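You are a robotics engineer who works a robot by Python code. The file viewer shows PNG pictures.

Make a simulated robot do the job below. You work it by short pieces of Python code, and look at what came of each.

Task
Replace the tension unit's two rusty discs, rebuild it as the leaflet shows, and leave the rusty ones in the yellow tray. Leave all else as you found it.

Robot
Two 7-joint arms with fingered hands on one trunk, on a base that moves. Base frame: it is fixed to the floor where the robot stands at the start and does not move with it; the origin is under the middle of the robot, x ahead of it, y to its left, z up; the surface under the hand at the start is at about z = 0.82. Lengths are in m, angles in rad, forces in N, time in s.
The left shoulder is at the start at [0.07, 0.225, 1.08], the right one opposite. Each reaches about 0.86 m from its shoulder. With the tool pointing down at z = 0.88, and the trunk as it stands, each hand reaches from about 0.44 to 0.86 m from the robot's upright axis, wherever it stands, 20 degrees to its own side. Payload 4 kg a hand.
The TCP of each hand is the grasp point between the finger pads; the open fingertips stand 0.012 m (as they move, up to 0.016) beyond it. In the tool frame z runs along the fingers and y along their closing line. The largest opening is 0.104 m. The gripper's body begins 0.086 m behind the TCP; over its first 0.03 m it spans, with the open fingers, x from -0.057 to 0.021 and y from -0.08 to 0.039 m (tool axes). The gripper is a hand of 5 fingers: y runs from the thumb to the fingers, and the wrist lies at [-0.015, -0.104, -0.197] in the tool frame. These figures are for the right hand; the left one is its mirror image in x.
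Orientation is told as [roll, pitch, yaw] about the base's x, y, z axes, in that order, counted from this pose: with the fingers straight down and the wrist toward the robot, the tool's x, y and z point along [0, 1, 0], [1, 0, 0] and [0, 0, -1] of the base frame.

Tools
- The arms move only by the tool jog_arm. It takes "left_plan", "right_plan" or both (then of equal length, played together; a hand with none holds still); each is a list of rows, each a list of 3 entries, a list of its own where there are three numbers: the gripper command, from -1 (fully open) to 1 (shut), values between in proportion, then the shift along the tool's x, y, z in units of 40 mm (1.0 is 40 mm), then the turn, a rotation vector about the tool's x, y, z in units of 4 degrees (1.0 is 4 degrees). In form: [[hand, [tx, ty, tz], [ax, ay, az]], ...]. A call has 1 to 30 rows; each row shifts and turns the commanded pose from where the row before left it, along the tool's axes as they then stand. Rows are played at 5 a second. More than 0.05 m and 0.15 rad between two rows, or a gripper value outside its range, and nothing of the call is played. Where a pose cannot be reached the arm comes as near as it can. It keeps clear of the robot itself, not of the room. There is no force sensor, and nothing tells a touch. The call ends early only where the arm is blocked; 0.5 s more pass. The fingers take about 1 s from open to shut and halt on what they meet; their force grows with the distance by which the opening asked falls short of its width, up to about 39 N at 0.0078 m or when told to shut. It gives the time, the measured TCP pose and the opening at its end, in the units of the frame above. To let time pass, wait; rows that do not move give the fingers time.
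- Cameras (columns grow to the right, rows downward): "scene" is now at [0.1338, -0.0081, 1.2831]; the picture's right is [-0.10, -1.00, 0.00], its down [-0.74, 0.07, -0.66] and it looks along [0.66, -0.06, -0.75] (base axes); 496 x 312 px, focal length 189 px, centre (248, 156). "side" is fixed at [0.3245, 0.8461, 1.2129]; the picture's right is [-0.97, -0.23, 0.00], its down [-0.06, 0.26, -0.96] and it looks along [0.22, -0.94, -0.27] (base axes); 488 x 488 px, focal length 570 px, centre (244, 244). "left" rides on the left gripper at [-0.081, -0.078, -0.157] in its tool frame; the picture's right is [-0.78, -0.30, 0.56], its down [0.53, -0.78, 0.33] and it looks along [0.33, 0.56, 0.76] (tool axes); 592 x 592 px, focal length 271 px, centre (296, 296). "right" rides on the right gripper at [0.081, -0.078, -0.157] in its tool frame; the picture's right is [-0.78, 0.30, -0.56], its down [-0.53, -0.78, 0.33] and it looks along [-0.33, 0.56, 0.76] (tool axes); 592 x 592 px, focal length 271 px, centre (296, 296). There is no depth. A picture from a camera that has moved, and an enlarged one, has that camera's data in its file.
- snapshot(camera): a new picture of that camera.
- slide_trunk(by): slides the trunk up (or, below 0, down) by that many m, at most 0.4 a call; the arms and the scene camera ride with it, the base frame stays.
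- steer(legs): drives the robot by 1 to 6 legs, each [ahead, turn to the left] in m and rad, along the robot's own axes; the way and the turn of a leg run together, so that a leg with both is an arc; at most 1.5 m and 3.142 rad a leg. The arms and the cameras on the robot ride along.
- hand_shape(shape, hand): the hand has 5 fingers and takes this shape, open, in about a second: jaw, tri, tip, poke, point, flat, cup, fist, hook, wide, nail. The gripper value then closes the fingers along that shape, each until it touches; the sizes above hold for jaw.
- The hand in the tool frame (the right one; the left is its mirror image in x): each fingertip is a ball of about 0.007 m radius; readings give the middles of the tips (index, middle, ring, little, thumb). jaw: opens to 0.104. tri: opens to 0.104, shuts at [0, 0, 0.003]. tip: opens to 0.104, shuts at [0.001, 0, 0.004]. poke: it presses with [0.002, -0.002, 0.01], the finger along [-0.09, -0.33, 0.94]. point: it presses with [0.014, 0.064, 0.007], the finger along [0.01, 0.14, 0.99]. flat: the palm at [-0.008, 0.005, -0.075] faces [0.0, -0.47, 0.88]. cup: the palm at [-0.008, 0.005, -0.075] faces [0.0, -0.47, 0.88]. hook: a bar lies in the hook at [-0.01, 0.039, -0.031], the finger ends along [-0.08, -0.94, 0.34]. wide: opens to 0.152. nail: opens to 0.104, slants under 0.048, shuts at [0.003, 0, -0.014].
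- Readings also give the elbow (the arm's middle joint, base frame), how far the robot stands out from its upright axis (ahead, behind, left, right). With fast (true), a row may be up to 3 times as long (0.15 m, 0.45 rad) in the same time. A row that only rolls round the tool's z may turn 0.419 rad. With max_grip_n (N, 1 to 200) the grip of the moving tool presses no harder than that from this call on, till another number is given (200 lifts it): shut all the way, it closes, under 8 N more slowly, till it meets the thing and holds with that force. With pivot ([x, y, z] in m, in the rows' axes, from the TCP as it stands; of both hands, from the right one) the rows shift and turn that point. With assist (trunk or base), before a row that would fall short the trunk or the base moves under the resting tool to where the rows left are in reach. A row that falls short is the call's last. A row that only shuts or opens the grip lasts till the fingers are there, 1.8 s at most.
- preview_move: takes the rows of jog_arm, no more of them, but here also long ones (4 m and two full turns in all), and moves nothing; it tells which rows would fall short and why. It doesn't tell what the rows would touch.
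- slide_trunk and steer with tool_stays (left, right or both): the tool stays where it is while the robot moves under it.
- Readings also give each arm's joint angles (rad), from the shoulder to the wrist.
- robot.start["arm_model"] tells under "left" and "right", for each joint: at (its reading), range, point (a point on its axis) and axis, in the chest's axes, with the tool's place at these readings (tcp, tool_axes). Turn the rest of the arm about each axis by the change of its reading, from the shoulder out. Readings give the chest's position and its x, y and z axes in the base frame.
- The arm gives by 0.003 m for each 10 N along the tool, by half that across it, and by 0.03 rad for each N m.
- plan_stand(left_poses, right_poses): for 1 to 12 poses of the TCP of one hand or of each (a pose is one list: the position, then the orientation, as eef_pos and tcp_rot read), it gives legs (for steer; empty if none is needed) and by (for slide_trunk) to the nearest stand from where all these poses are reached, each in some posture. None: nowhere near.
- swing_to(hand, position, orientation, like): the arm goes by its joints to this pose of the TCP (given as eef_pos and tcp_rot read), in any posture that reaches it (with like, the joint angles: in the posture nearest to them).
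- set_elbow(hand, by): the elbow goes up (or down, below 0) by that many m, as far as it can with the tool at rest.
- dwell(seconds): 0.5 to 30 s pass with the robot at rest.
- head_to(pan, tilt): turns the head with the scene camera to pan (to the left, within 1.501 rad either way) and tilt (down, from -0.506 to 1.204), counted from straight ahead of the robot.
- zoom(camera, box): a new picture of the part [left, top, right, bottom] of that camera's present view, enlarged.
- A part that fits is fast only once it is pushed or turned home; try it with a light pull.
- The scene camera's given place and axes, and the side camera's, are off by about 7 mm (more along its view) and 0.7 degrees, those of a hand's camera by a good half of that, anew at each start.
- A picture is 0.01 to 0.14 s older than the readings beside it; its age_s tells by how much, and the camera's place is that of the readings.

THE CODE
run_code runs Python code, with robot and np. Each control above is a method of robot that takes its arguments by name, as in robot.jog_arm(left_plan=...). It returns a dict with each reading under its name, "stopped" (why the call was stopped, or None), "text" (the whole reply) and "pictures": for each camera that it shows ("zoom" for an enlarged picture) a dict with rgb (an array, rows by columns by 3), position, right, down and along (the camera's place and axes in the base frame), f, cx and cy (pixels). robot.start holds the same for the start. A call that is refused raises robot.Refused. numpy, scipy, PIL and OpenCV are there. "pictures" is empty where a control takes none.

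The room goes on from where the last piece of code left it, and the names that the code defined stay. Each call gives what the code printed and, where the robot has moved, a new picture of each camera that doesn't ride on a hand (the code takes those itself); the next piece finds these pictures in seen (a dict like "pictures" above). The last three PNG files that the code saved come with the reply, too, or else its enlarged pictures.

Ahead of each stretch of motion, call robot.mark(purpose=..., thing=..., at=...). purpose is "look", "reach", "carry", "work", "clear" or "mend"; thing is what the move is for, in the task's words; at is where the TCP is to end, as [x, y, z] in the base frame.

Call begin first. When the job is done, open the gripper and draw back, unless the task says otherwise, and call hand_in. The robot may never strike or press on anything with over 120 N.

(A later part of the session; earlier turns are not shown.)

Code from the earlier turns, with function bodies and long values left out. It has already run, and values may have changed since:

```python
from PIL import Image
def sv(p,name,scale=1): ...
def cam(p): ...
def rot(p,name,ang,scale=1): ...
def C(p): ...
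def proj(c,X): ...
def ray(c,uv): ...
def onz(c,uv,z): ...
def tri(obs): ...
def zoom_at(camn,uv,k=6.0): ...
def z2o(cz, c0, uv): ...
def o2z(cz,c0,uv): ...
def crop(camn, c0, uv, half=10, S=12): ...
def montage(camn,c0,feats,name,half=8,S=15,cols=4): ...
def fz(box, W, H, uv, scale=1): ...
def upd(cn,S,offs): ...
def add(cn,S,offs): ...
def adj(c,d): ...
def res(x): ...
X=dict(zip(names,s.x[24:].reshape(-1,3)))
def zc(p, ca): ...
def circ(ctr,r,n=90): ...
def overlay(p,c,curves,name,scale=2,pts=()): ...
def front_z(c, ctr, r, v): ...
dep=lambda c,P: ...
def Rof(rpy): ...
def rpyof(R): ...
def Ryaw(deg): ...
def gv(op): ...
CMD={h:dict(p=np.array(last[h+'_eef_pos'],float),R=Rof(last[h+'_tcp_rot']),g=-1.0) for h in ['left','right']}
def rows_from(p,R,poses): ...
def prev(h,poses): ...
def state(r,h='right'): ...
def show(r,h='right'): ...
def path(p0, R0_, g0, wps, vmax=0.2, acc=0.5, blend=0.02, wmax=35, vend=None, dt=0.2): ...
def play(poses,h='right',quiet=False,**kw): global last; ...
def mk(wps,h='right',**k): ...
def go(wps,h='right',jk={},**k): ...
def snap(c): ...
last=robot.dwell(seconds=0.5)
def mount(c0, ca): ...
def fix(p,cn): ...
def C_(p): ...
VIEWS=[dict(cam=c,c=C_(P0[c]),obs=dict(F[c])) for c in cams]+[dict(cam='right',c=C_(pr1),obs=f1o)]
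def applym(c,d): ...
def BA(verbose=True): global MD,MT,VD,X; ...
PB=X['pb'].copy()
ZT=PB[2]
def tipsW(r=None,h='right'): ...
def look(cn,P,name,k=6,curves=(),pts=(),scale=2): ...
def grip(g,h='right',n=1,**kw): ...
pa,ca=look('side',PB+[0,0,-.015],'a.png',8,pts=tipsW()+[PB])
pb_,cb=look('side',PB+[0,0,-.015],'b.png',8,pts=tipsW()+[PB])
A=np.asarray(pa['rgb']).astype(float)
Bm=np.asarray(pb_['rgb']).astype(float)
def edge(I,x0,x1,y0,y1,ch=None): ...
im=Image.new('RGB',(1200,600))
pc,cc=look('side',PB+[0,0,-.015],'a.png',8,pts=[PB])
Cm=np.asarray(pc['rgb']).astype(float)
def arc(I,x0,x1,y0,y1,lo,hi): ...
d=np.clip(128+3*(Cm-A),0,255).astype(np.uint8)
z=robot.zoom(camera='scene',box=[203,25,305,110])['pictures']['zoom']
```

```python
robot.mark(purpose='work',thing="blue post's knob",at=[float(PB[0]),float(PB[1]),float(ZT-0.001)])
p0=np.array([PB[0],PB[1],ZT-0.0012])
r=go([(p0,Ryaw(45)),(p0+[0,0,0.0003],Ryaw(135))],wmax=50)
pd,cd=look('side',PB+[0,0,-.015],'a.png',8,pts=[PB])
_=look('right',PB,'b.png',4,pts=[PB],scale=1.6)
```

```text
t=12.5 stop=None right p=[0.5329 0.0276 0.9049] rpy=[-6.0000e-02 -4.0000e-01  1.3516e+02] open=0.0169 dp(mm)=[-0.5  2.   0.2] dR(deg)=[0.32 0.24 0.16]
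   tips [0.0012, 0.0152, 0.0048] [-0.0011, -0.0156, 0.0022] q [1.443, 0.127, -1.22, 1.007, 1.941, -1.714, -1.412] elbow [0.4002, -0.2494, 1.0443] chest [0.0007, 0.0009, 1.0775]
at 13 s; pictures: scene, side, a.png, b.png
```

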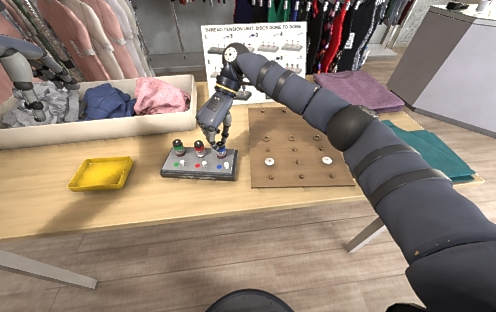

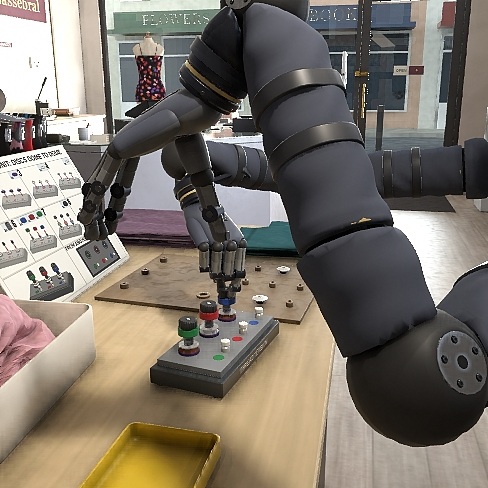

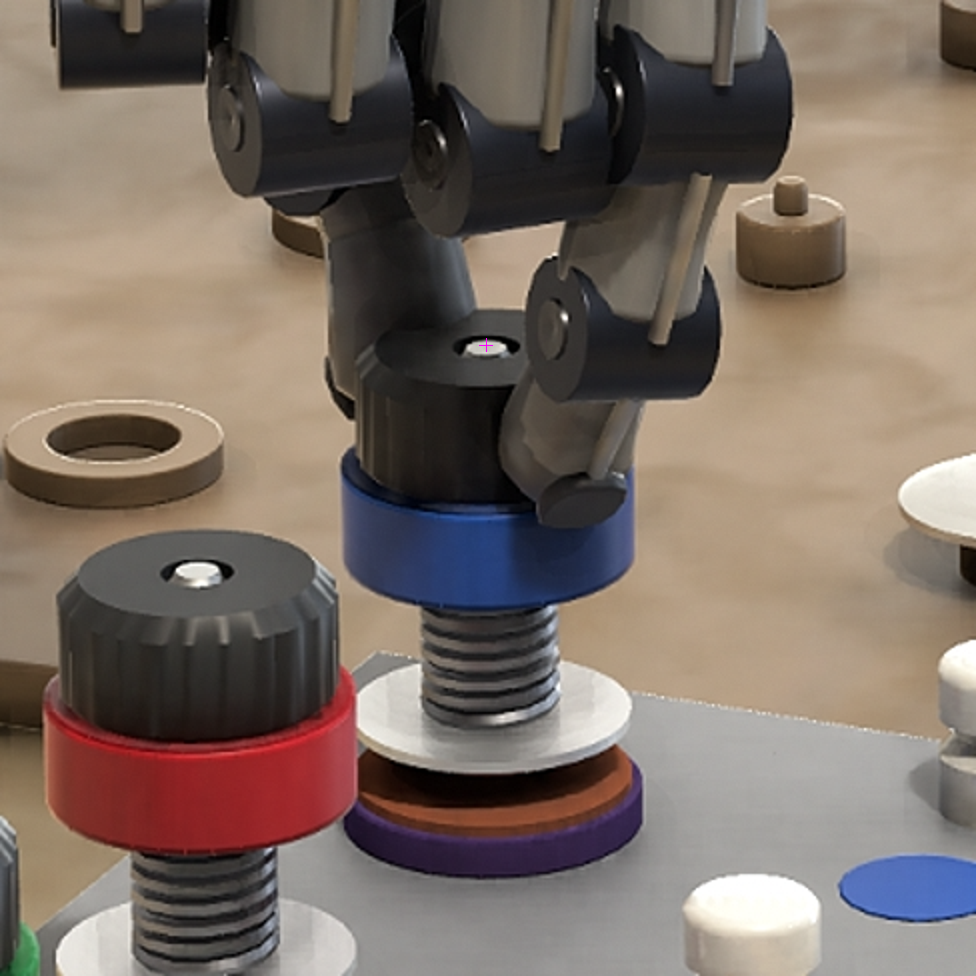

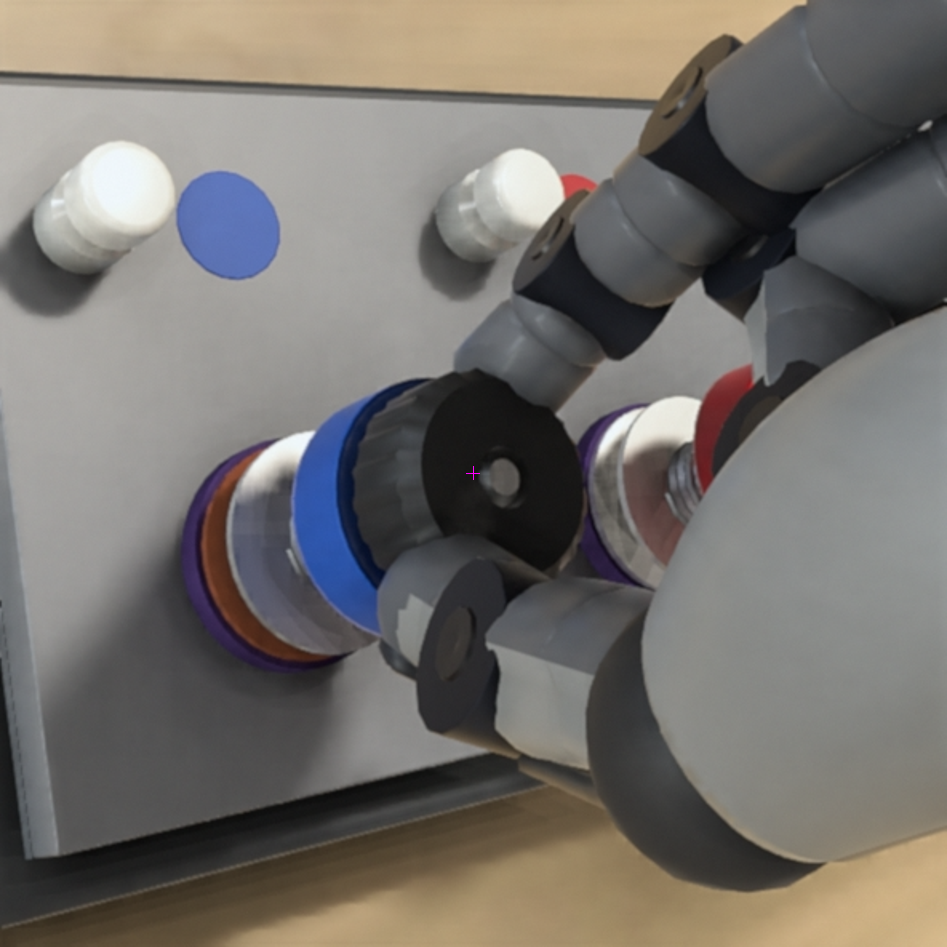

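```python
Dm=np.asarray(pd['rgb']).astype(float)
im=Image.new('RGB',(1200,600))
for i,I in enumerate([A,Dm]): im.paste(Image.fromarray(I[145:265,175:295].astype(np.uint8)).resize((600,600),Image.BICUBIC),(600*i,0))
im.save('a.png')
pr2=snap('right'); c2=fix(pr2,'right'); print(cam(pr2)); pp,RR=state(last); print(pp+RR@np.array([0.081,-0.078,-0.157]))
sv(pr2,'b.png',1.5)
f2={k:proj(c2,X[k]) for k in ['pb','dg','dr','db','uNL','uNR','uFR','s0','n0','u0','r0','bNL']}
f2={k:v for k,v in f2.items() if 5<v[0]<587 and 5<v[1]<587}
montage('right',C(pr2),f2,'c.png',half=20,S=6,cols=5)
```

```text
{'position': [0.5327, -0.0854, 1.0601], 'right': [0.3409, 0.7558, 0.5592], 'down': [0.926, -0.1675, -0.3381], 'along': [-0.1618, 0.6331, -0.757], 'f': 271.4, 'cx': 296.0, 'cy': 296.0, 'age_s': 0.106, 'rgb': (592, 592, 3)}
[ 0.53176096 -0.08571996  1.06126908]
at 13 s; pictures: a.png, b.png, c.png
```

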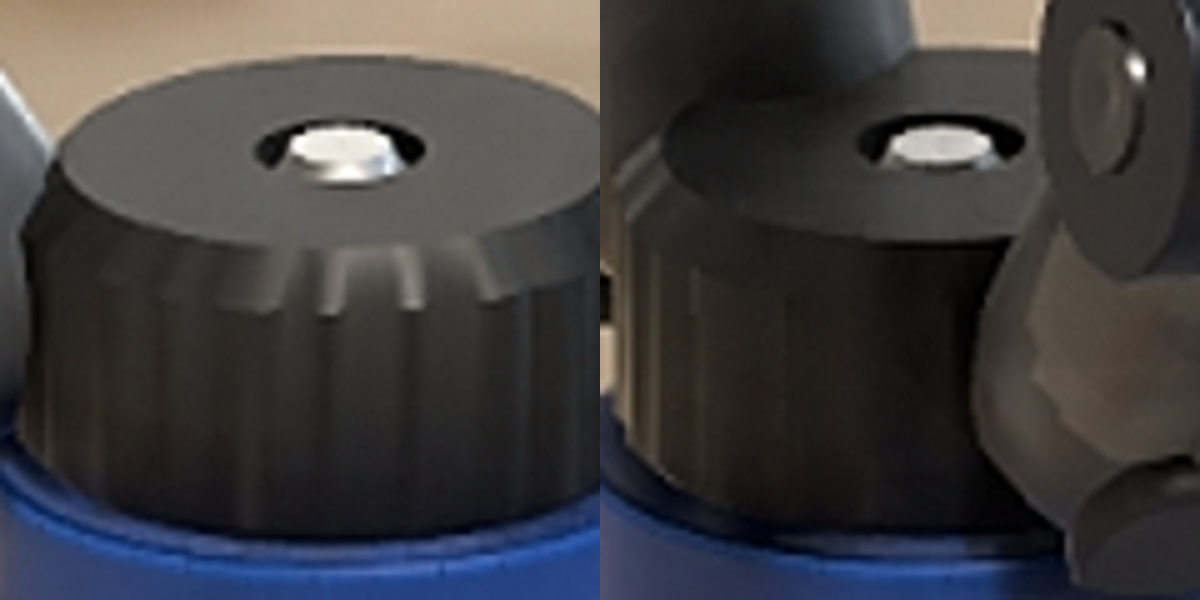

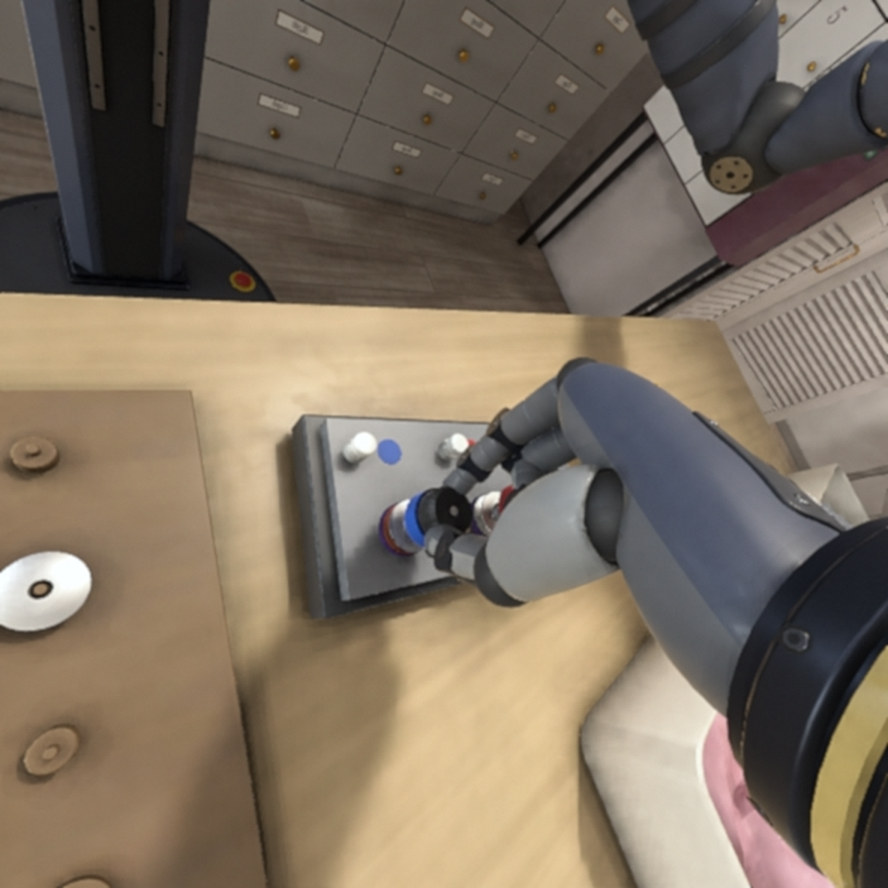

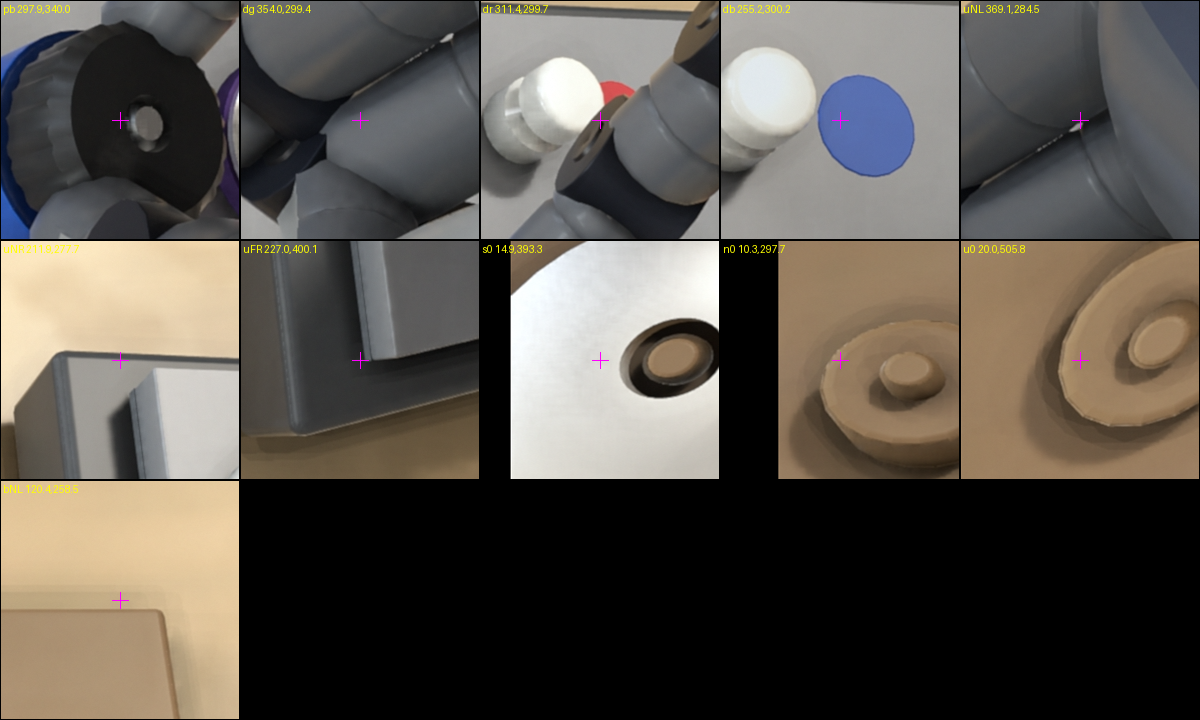

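```python
o2=dict(pb=(29,4),db=(26,6),uNR=(35,8),uFR=(35,-3),s0=(74,-3),n0=(68,9),u0=(82,-19),bNL=(44,9))
VIEWS.append(dict(cam='right',c=C_(pr2),obs={k:f2[k]+np.array(o)/6 for k,o in o2.items()}))
BA()
```

```text
cost 31.309818356896518 305
[[  5.   -2.8  -5.3 -11.8  -2.3 -10.4]
 [  7.2  -3.4  -4.3  -1.5  -3.9  -6.7]
 [ -0.6   3.6  -5.8  -4.1   0.8  -0.3]
 [ -5.2   1.9  -2.6   1.3   0.5   6.3]]
[[-0.  -0.   0.   0.  -0.2 -0.1]
 [-0.   0.   0.  -0.  -0.  -0. ]
 [-0.   0.   0.  -0.  -0.2 -0.1]
 [-0.1 -0.1 -0.  -0.7  0.1 -0.5]
 [ 0.2 -0.  -0.4  0.1 -0.1  0.4]
 [-0.1 -0.2  0.5 -0.4  0.1  0.2]]
pb [0.5331 0.0279 0.9062] [0.28 0.34 0.71]
pg [0.5556 0.1543 0.9063] [0.5  0.4  0.72]
db [0.4876 0.0361 0.8562] [0.3  0.34 0.72]
s0 [ 0.5083 -0.1184  0.8401] [0.41 0.35 0.74]
s2 [ 0.4932 -0.2982  0.84  ] [0.83 0.58 0.75]
u0 [ 0.5643 -0.1232  0.84  ] [0.43 0.38 0.75]
u1 [ 0.5566 -0.2129  0.84  ] [0.63 0.46 0.75]
r0 [ 0.6202 -0.128   0.8318] [0.51 0.51 0.77]
r1 [ 0.6126 -0.2178  0.8318] [0.67 0.54 0.77]
bNL [ 0.426  -0.0514  0.828 ] [0.35 0.41 0.74]
ti1 [0.43 1.62 0.14]
tt1 [ 0.03  1.52 -0.28]
at 13 s; pictures: none, as the robot has not moved
```

```python
PB=X['pb'].copy();PG=X['pg'].copy(); ZT=PB[2]
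def yawof(R): return np.degrees(rpyof(R)[2])
def roll_rows(p,y0,y1,g,step=20,p1=None):
    # pure rolls with ease in and out; any shift goes in the first small row
    D=y1-y0; s=np.sign(D); ramp=[7.0,14.0] if step>15 else [7.0]
    rem=abs(D)-2*sum(ramp)
    if rem<=0: n=int(np.ceil(abs(D)/8)); st=[abs(D)/n]*n
    else: n=int(np.ceil(rem/step)); st=ramp+[rem/n]*n+ramp[::-1]
    ys=y0+s*np.cumsum(st); out=[(np.array(p,float),Ryaw(y),g) for y in ys]
    if p1 is not None: out[-1]=(np.array(p1,float),out[-1][1],g)
    return out
OP=gv(0.038)
pg_=np.array([PB[0],PB[1],ZT-0.002+0.0003])
poses=[(CMD['right']['p'],CMD['right']['R'],OP)]+roll_rows(pg_,135,-70,OP,23)
print(prev('right',poses+roll_rows(pg_,-70,170,1,18)))
robot.mark(purpose='work',thing="unscrew the blue post's knob",at=[float(v) for v in pg_])
r=play(poses)
_=look('side',PB+[0,0,-.015],'a.png',8,pts=[PB])
_=look('right',PB,'b.png',4,pts=[PB]+tipsW(),scale=1.6)
```

```text
every row is in reach
right fingertips at the last pose, as now bent (base frame): [[0.518, 0.03, 0.9], [0.537, 0.037, 0.963], [0.541, 0.052, 0.969], [0.544, 0.064, 0.975], [0.548, 0.027, 0.902]]
t=16.6 stop=None right p=[0.532  0.0279 0.905 ] rpy=[  0.29   0.   -69.96] open=0.0371 dp(mm)=[-1.1 -0.   0.5] dR(deg)=[ 0.1  -0.27  0.04]
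   tips [-0.0003, 0.0258, 0.0038] [-0.0004, -0.0265, 0.003] q [1.735, -0.087, -1.724, 1.283, 1.405, -1.993, 2.51] elbow [0.3935, -0.1784, 1.1338] chest [-0.0003, 0.0, 1.0811]
at 17 s; pictures: scene, side, a.png, b.png
```

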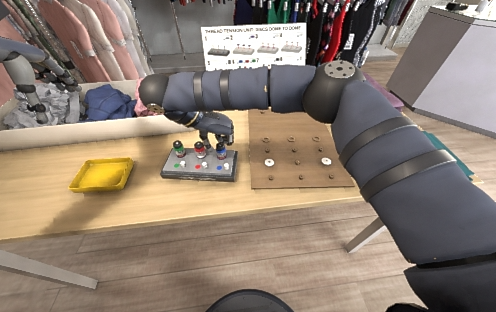

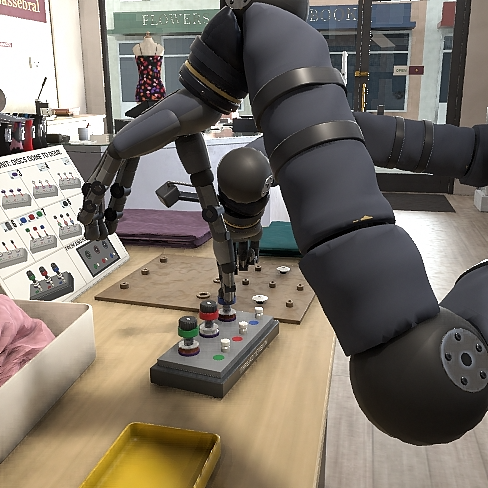

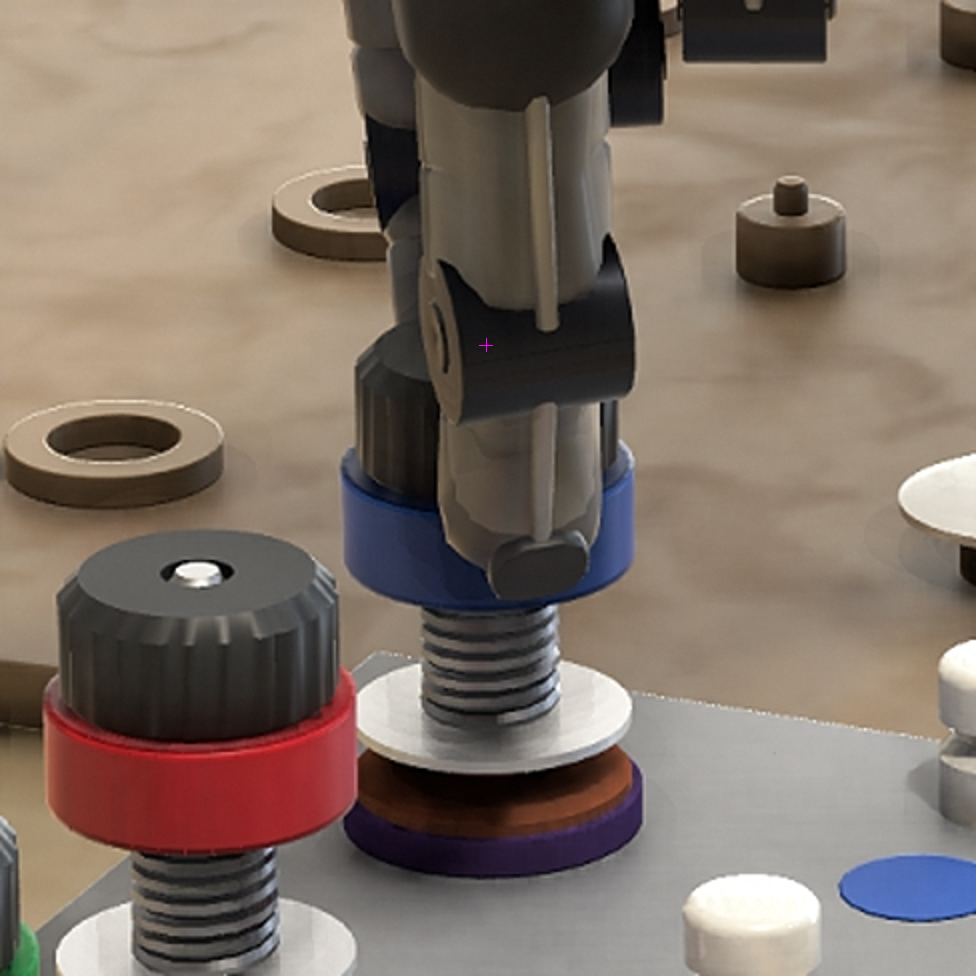

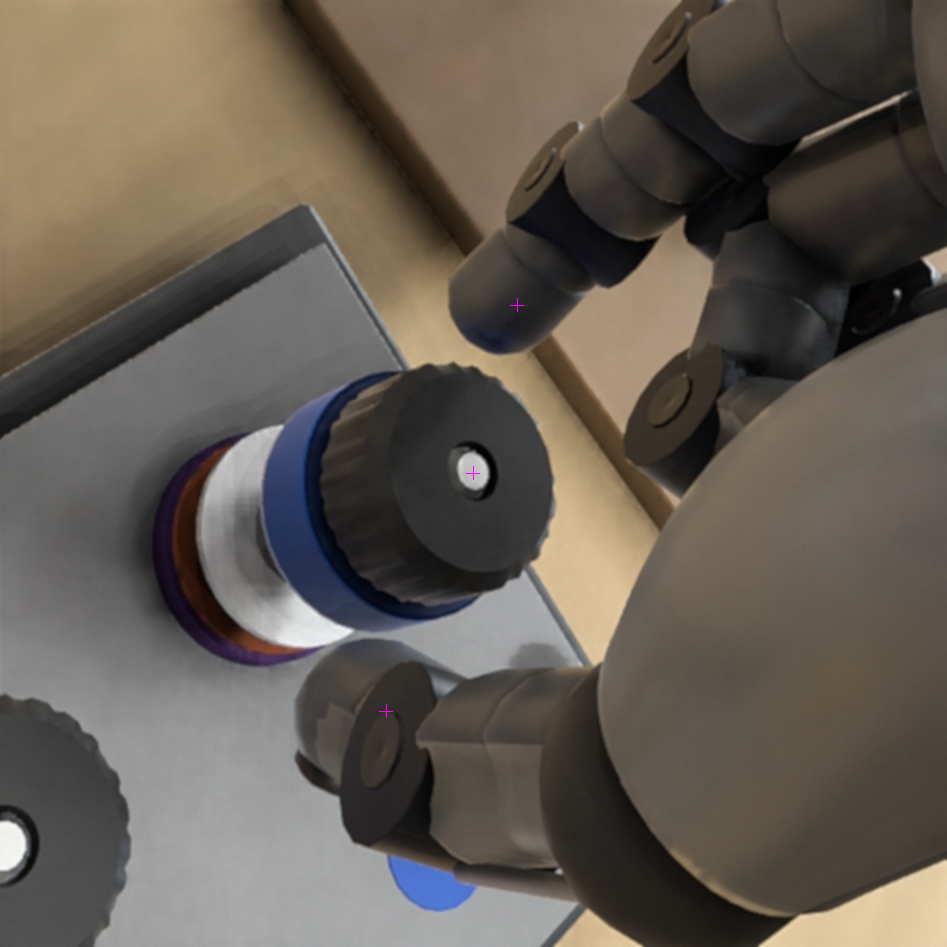

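```python
def stroke(P,y0,y1,dz0,dz1,N=10,step=18):
    grip(1.0,max_grip_n=N,quiet=True)
    p=CMD['right']['p'].copy()
    return play(roll_rows(p+[0,0,dz0],y0,y1,1.0,step,p1=p+[0,0,dz1]))
def knobshot(P,name,k=8):
    return look('side',P+[0,0,-.015],name,k,pts=[P])
r=stroke(PB,-70,170,0.0006,0.0015)
pe,ce=knobshot(PB,'a.png')
```

```text
t=21.6 stop=None right p=[0.5336 0.0282 0.9048] rpy=[ -0.4   -0.86 170.11] open=0.0192 dp(mm)=[ 0.5  0.3 -1.2] dR(deg)=[0.54 0.78 0.11]
   tips [-0.0002, 0.0155, 0.0042] [0.0021, -0.0178, 0.0027] q [1.593, -0.117, -1.525, 0.609, 2.105, -1.995, -2.11] elbow [0.3934, -0.1633, 1.09] chest [0.0003, 0.0007, 1.0809]
at 22 s; pictures: scene, side, a.png
```

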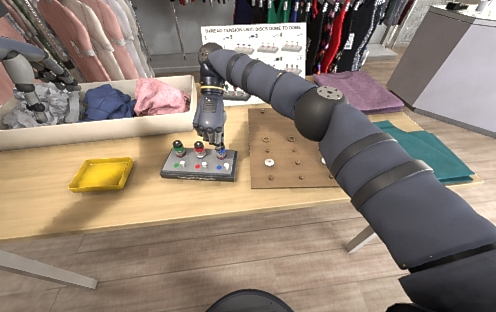

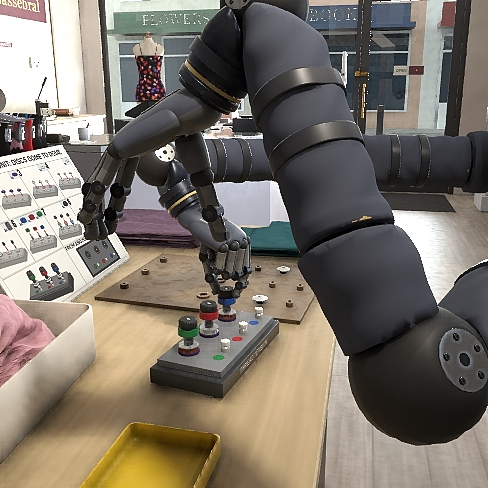

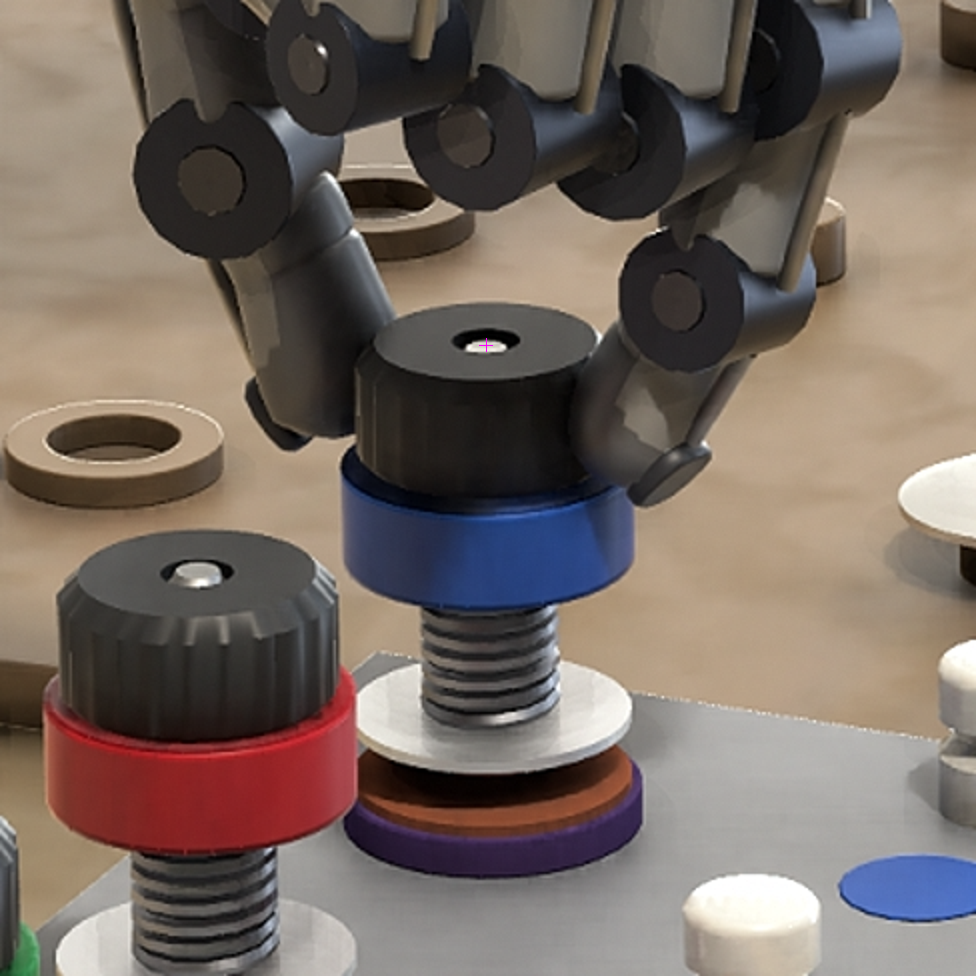

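```python
def ktop(p,y0=60,y1=175,x0=240,x1=250):
    g=np.asarray(p['rgb']).astype(float)[y0:y1,x0:x1].mean(1); s=g[:,0]-g[:,2]  # board is warm, the knob grey
    # last row from the top that is board coloured
    idx=[i for i in range(3,len(s)-4) if s[i]>18 and s[i+2:i+4].max()<10 and g[i+3,0]<110]
    i=idx[-1]; hi=g[i-2,0]; lo=g[i+4,0]
    return y0+i-2+((g[i-2:i+5,0]-lo)/(hi-lo)).clip(0,1).sum()
K0=ktop(pa); MMPX=dep(ca,PB)/ca['f']*1000/0.94
print(K0,ktop(pe),MMPX,(K0-ktop(pe))*MMPX)
turn=362; rise=(K0-ktop(pe))*MMPX
def back(P,z,y0,y1):
    p=np.array([P[0],P[1],z]); return play([(CMD['right']['p'],CMD['right']['R'],OP)]+roll_rows(p,y0,y1,OP,23),quiet=True)
for i in range(2):
    back(PB,ZT-0.0022+rise/1000,yawof(CMD['right']['R']),-70)
    r=stroke(PB,-70,160,0.0006,0.0016)
    pe,ce=knobshot(PB,'a.png'); new=(K0-ktop(pe))*MMPX; turn+=230
    print('turn',turn,'rise',round(new,2),'step',round(new-rise,2)); d=new-rise; rise=new
    if r['stopped'] or abs(d-0.64)>0.25: break
```

```text
156.01475595913735 151.14538310412573 0.20937828918048085 1.0195409577642065
t=31.1 stop=None right p=[0.534  0.0286 0.9061] rpy=[ -0.34  -0.4  159.8 ] open=0.0205 dp(mm)=[ 0.9  0.7 -0.6] dR(deg)=[ 0.46  0.26 -0.2 ]
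   tips [0.0001, 0.016, 0.0041] [0.0017, -0.0176, 0.0027] q [1.588, -0.031, -1.51, 0.733, 2.152, -1.88, -1.913] elbow [0.3997, -0.1953, 1.0859] chest [0.0003, 0.0002, 1.0787]
turn 592 rise 1.65 step 0.63
t=40.6 stop=None right p=[0.5333 0.0283 0.9054] rpy=[ -0.57  -0.34 159.74] open=0.0183 dp(mm)=[ 0.2  0.4 -1.9] dR(deg)=[ 0.66  0.13 -0.26]
   tips [-0.0001, 0.0162, 0.0045] [0.0013, -0.0186, 0.0021] q [1.58, -0.028, -1.494, 0.737, 2.135, -1.88, -1.908] elbow [0.3994, -0.1956, 1.0877] chest [0.0003, -0.0009, 1.0813]
turn 822 rise 2.23 step 0.59
at 41 s; pictures: scene, side, a.png
```

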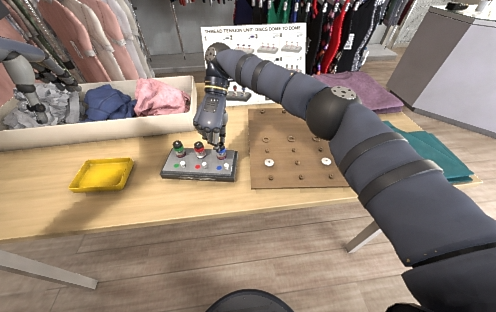

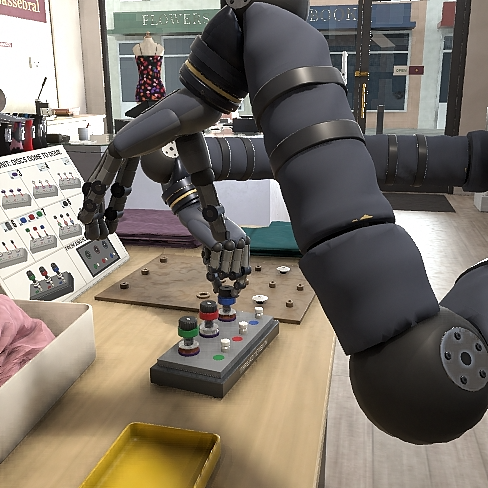

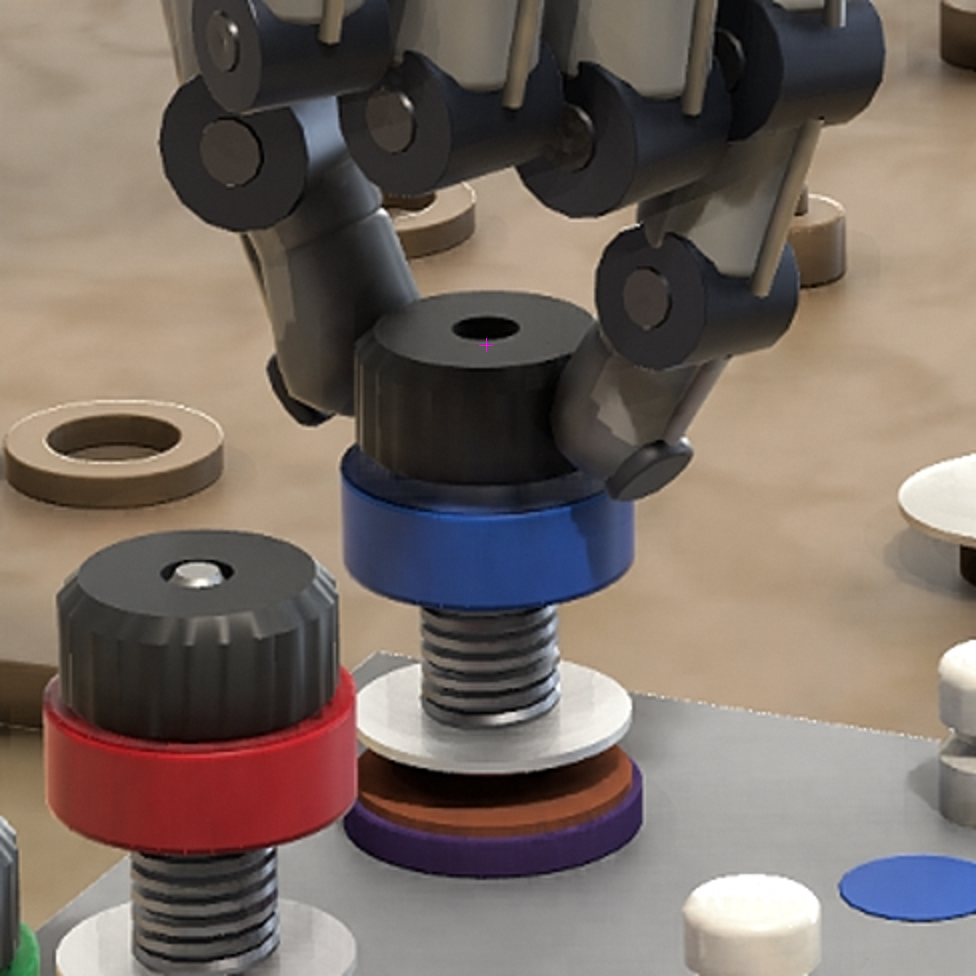

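```python
for i in range(5):
    back(PB,ZT-0.0022+rise/1000,yawof(CMD['right']['R']),-70)
    r=stroke(PB,-70,160,0.0006,0.002)
    pe,ce=knobshot(PB,'a.png'); new=(K0-ktop(pe))*MMPX; turn+=230
    print('turn',turn,'rise',round(new,2),'step',round(new-rise,2)); d=new-rise; rise=new
    if r['stopped'] or abs(d-0.63)>0.15: break
```

```text
t=49.8 stop=None right p=[0.5332 0.0278 0.9075] rpy=[ -0.52  -0.4  159.97] open=0.017 dp(mm)=[ 0.1 -0.1 -0.8] dR(deg)=[ 0.62  0.2  -0.03]
   tips [0.0011, 0.0159, 0.0042] [0.0019, -0.0175, 0.0025] q [1.592, -0.031, -1.525, 0.728, 2.162, -1.874, -1.923] elbow [0.4006, -0.1966, 1.0913] chest [0.0, 0.0002, 1.0825]
turn 1052 rise 2.89 step 0.66
t=59.2 stop=None right p=[0.5316 0.0273 0.908 ] rpy=[ -0.57  -0.34 160.03] open=0.0191 dp(mm)=[-1.5 -0.6 -0.9] dR(deg)=[0.66 0.13 0.03]
   tips [0.0006, 0.0149, 0.0039] [0.003, -0.0184, 0.0034] q [1.583, -0.03, -1.491, 0.738, 2.135, -1.887, -1.909] elbow [0.3963, -0.1955, 1.0829] chest [0.0002, -0.0002, 1.0811]
turn 1282 rise 3.53 step 0.64
t=68.6 stop=None right p=[0.5333 0.0282 0.9102] rpy=[ -0.23  -0.23 159.91] open=0.0176 dp(mm)=[0.2 0.3 0.6] dR(deg)=[ 0.29  0.14 -0.09]
   tips [0.0005, 0.0156, 0.0037] [0.0013, -0.0183, 0.0031] q [1.609, -0.031, -1.534, 0.735, 2.178, -1.88, -1.913] elbow [0.4009, -0.1938, 1.0904] chest [0.0009, 0.0001, 1.0781]
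turn 1512 rise 4.72 step 1.19
at 69 s; pictures: scene, side, a.png
```

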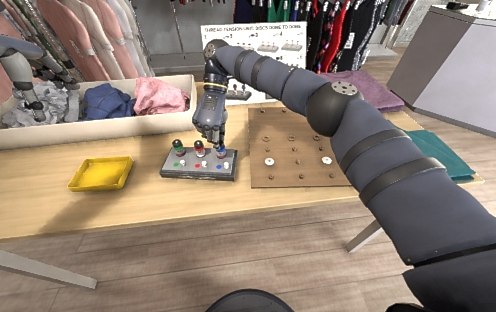

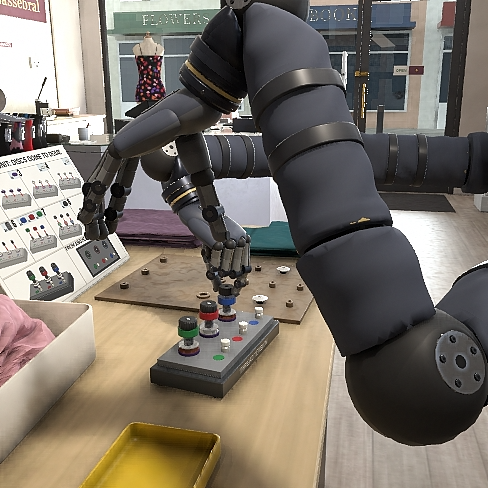

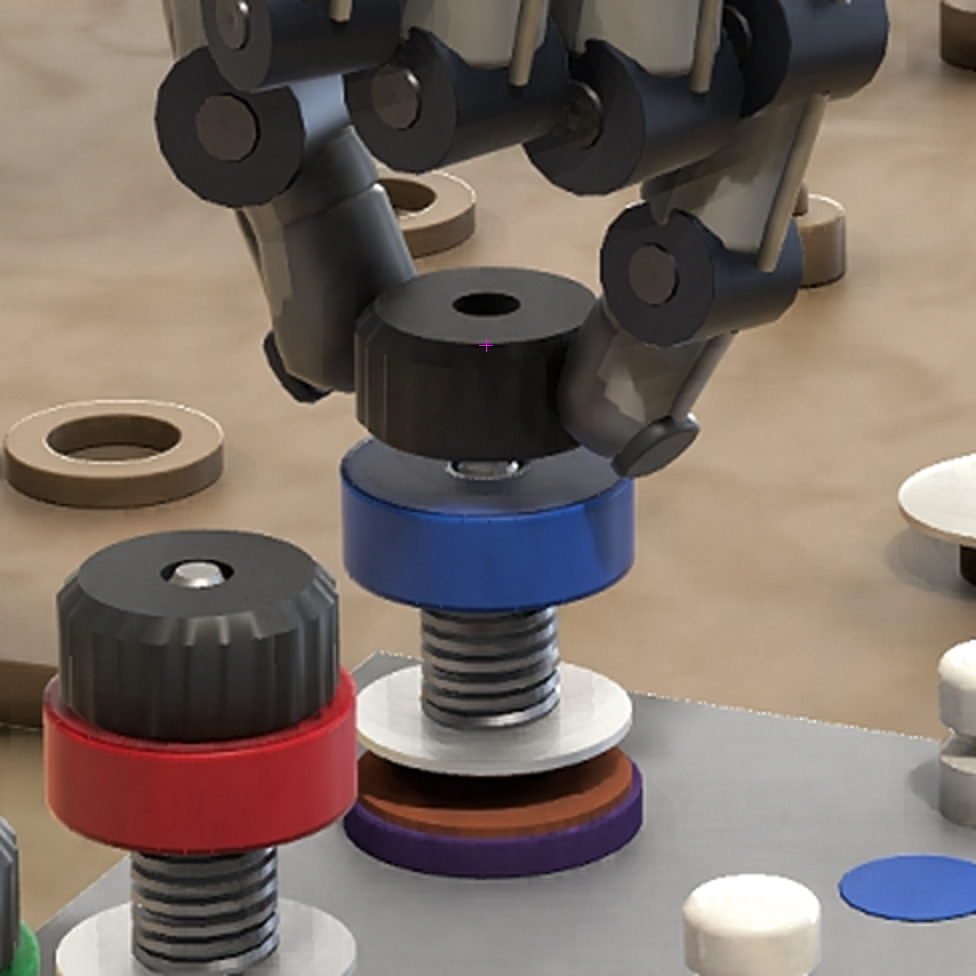

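```python
ZB=0.828
PARK={'knobB':np.array([0.700,-0.115]),'knobG':np.array([0.695,-0.175]),'capB':np.array([0.690,-0.235]),'capG':np.array([0.685,-0.295])}
def V(xy,z): return np.array([xy[0],xy[1],z],float)
def L(v): return [round(float(a),4) for a in v]
q=PARK['knobB']; zt=ZB+0.0115
robot.mark(purpose='carry',thing="blue post's knob to the board",at=L(V(q,zt)))
a=mk([(V(PB,0.925),)],vmax=0.03,acc=0.15)
r=play(a)
_=look('side',PB+[0,0,.0],'a.png',8,pts=[PB])
```

```text
t=69.9 stop=None right p=[0.5338 0.0283 0.9256] rpy=[0.0000e+00 1.1000e-01 1.5986e+02] open=0.0176 dp(mm)=[0.7 0.4 0.6] dR(deg)=[-0.04 -0.11 -0.14]
   tips [0.0005, 0.0156, 0.0037] [0.0013, -0.0183, 0.0031] q [1.63, -0.037, -1.518, 0.724, 2.18, -1.902, -1.899] elbow [0.3972, -0.1935, 1.1016] chest [0.0007, 0.0, 1.0783]
at 70 s; pictures: scene, side, a.png
```

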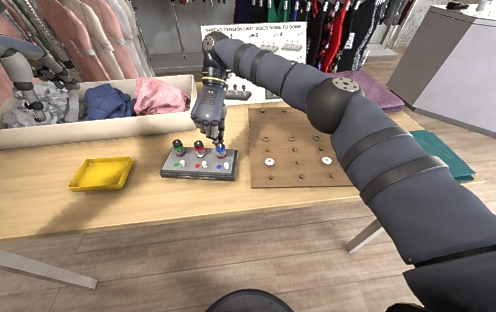

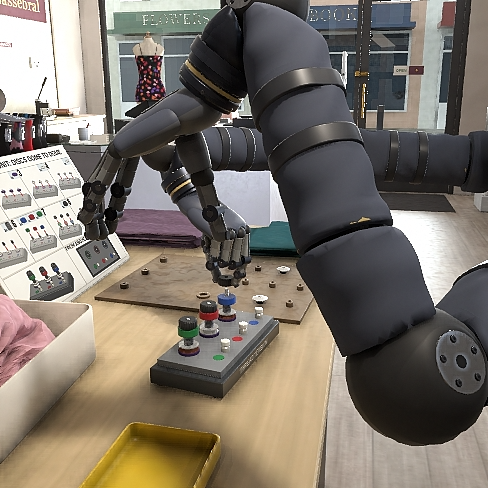

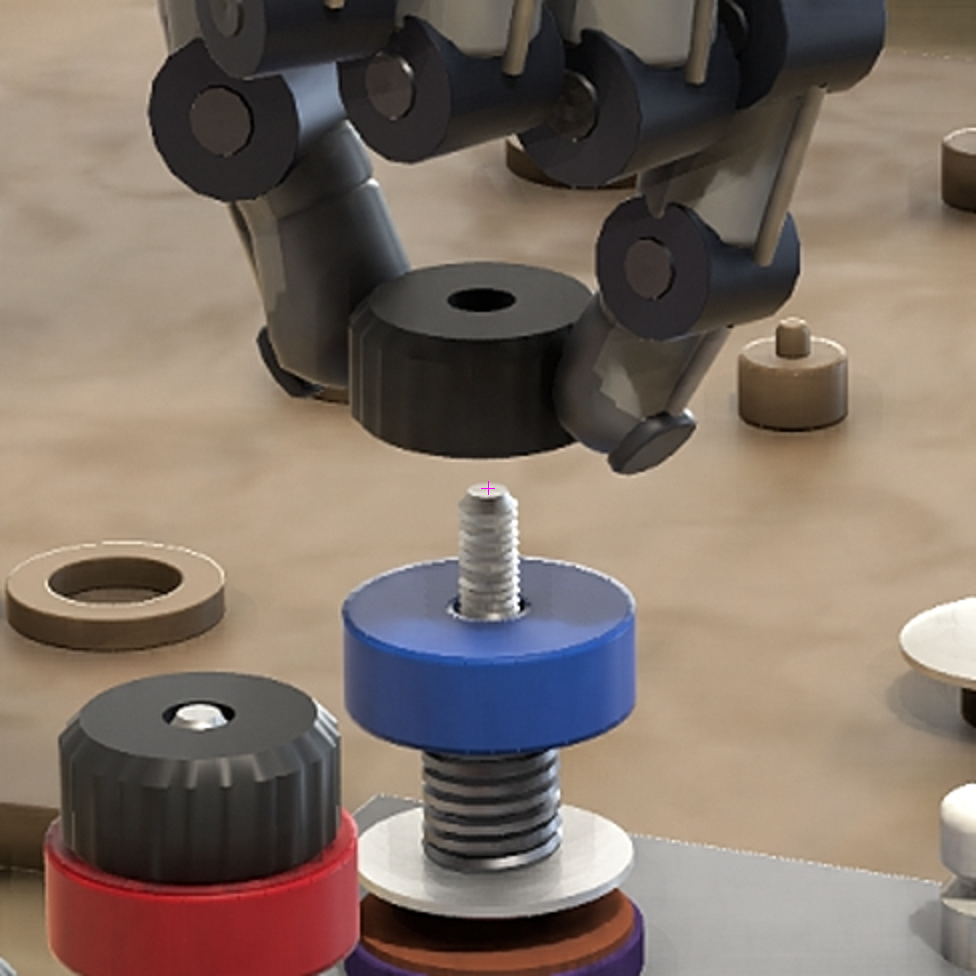

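```python
a=mk([(V(PB+[0.03,-0.05,0],0.935),Ryaw(115)),(V(q,0.885),Ryaw(55)),(V(q,zt+0.004),Ryaw(50))],vmax=0.18,acc=0.3,wmax=41)
a+=path(a[-1][0],a[-1][1],1.0,[(V(q,zt),)],vmax=0.012,acc=0.1)
print(len(a),prev('right',a))
r=play(a)
_=look('side',V(q,ZB+0.005),'a.png',8,curves=[circ(V(q,ZB),0.013,40)])
_=look('right',V(q,ZB+0.005),'b.png',4,curves=[circ(V(q,ZB),0.013,40)],scale=1.6)
```

```text
20 every row is in reach
right fingertips at the last pose, as now bent (base frame): [[0.709, -0.102, 0.835], [0.704, -0.122, 0.897], [0.716, -0.134, 0.905], [0.724, -0.143, 0.91], [0.687, -0.128, 0.836]]
t=74.3 stop=None right p=[ 0.7    -0.1146  0.84  ] rpy=[ 0.29 -0.06 50.08] open=0.0171 dp(mm)=[0.  0.4 0.5] dR(deg)=[0.23 0.18 0.08]
   tips [0.0005, 0.0156, 0.0037] [0.0013, -0.0183, 0.0031] q [1.569, 0.461, -1.724, 1.033, 1.902, -0.829, -0.421] elbow [0.3735, -0.3511, 1.0775] chest [0.0003, 0.0008, 1.0804]
at 74 s; pictures: scene, side, a.png, b.png
```

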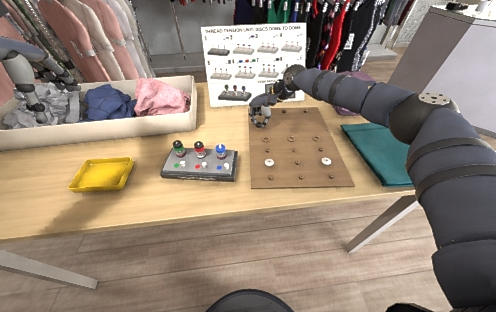

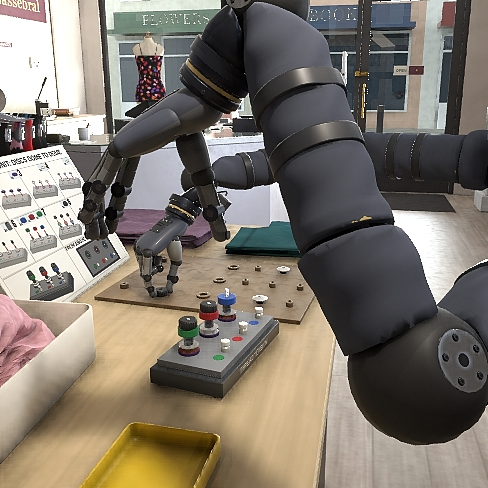

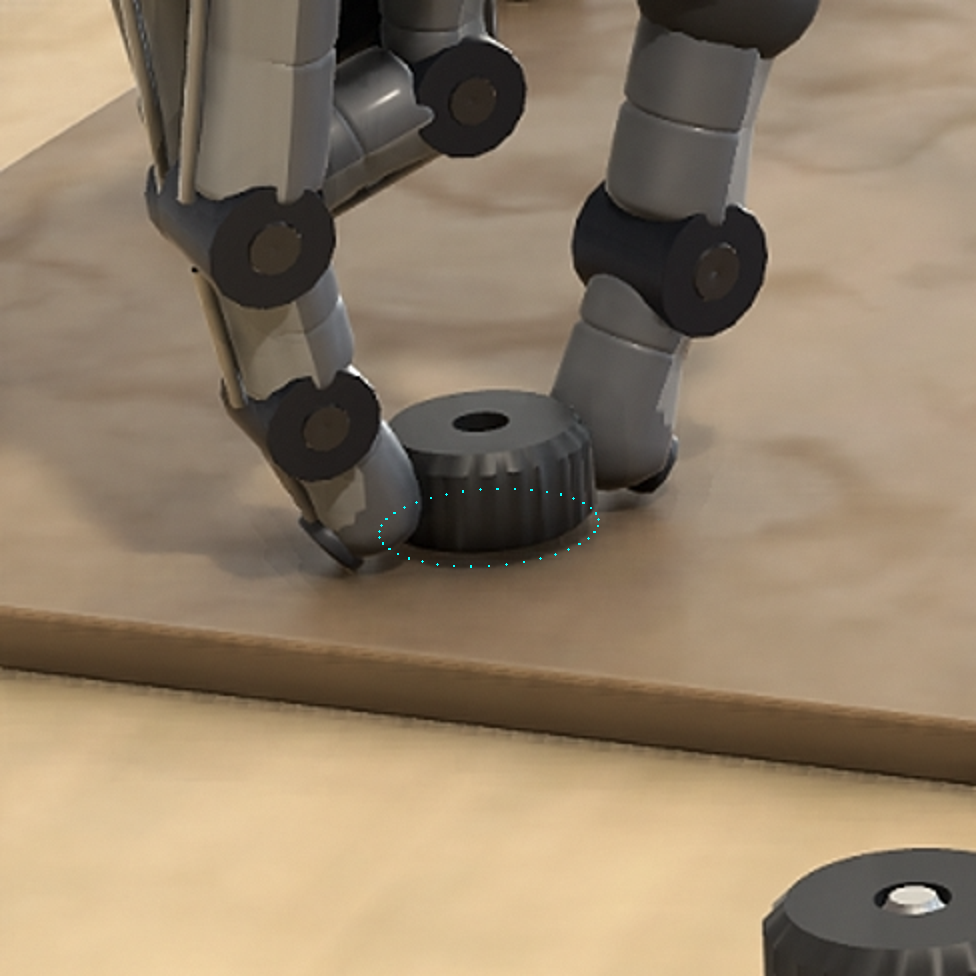

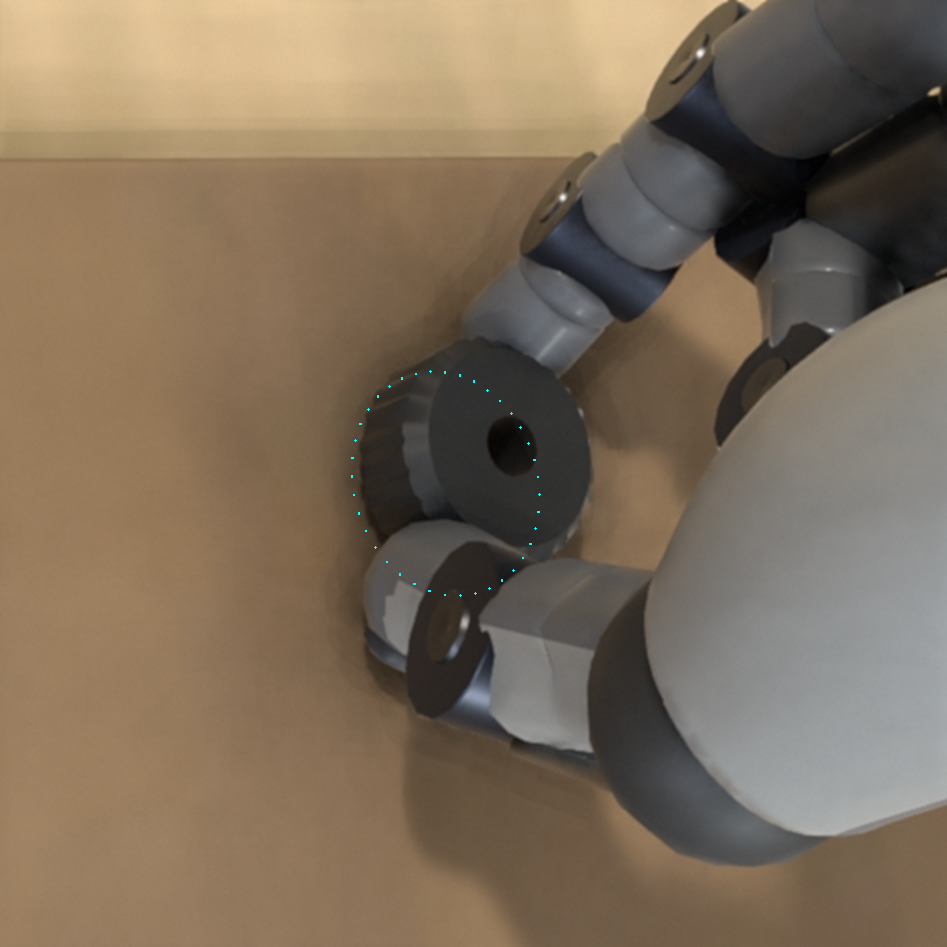

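```python
p=CMD['right']['p']-[0,0,0.001]
r=play([(p,CMD['right']['R'],1.0)]*2+[(p,CMD['right']['R'],gv(0.040))],quiet=True)
robot.mark(purpose='reach',thing="green post's knob",at=L(V(PG,ZT-0.0022)))
a=mk([(V(q,0.90),Ryaw(45)),(V(PG+[0.06,-0.11,0],0.955),Ryaw(10)),(V(PG,0.945),Ryaw(-25)),(V(PG,0.925),Ryaw(-25))],vmax=0.2,acc=0.35,wmax=41)
print(prev('right',a+[(V(PG,ZT-0.002),Ryaw(y),0) for y in [-25,-30,-35,0,45,90,110,115,120,125,130]]))
r=play(a)
_=look('right',PG,'b.png',4,pts=[PG]+tipsW(),scale=1.6)
_=look('side',PG,'a.png',8,pts=[PG]+tipsW())
```

```text
every row is in reach
right fingertips at the last pose, as now bent (base frame): [[0.539, 0.175, 0.901], [0.564, 0.157, 0.952], [0.579, 0.165, 0.96], [0.588, 0.172, 0.967], [0.573, 0.134, 0.901]]
t=79.5 stop=None right p=[0.5555 0.1559 0.9239] rpy=[  0.    -0.23 -25.1 ] open=0.0402 dp(mm)=[-0.1  1.6 -1.1] dR(deg)=[-0.1  -0.21 -0.1 ]
   tips [-0.0005, 0.027, 0.0042] [-0.0005, -0.0292, 0.0031] q [1.801, -0.288, -1.73, 1.114, 1.239, -1.634, 1.82] elbow [0.3754, -0.1124, 1.148] chest [0.0003, -0.0003, 1.0799]
at 79 s; pictures: scene, side, b.png, a.png
```

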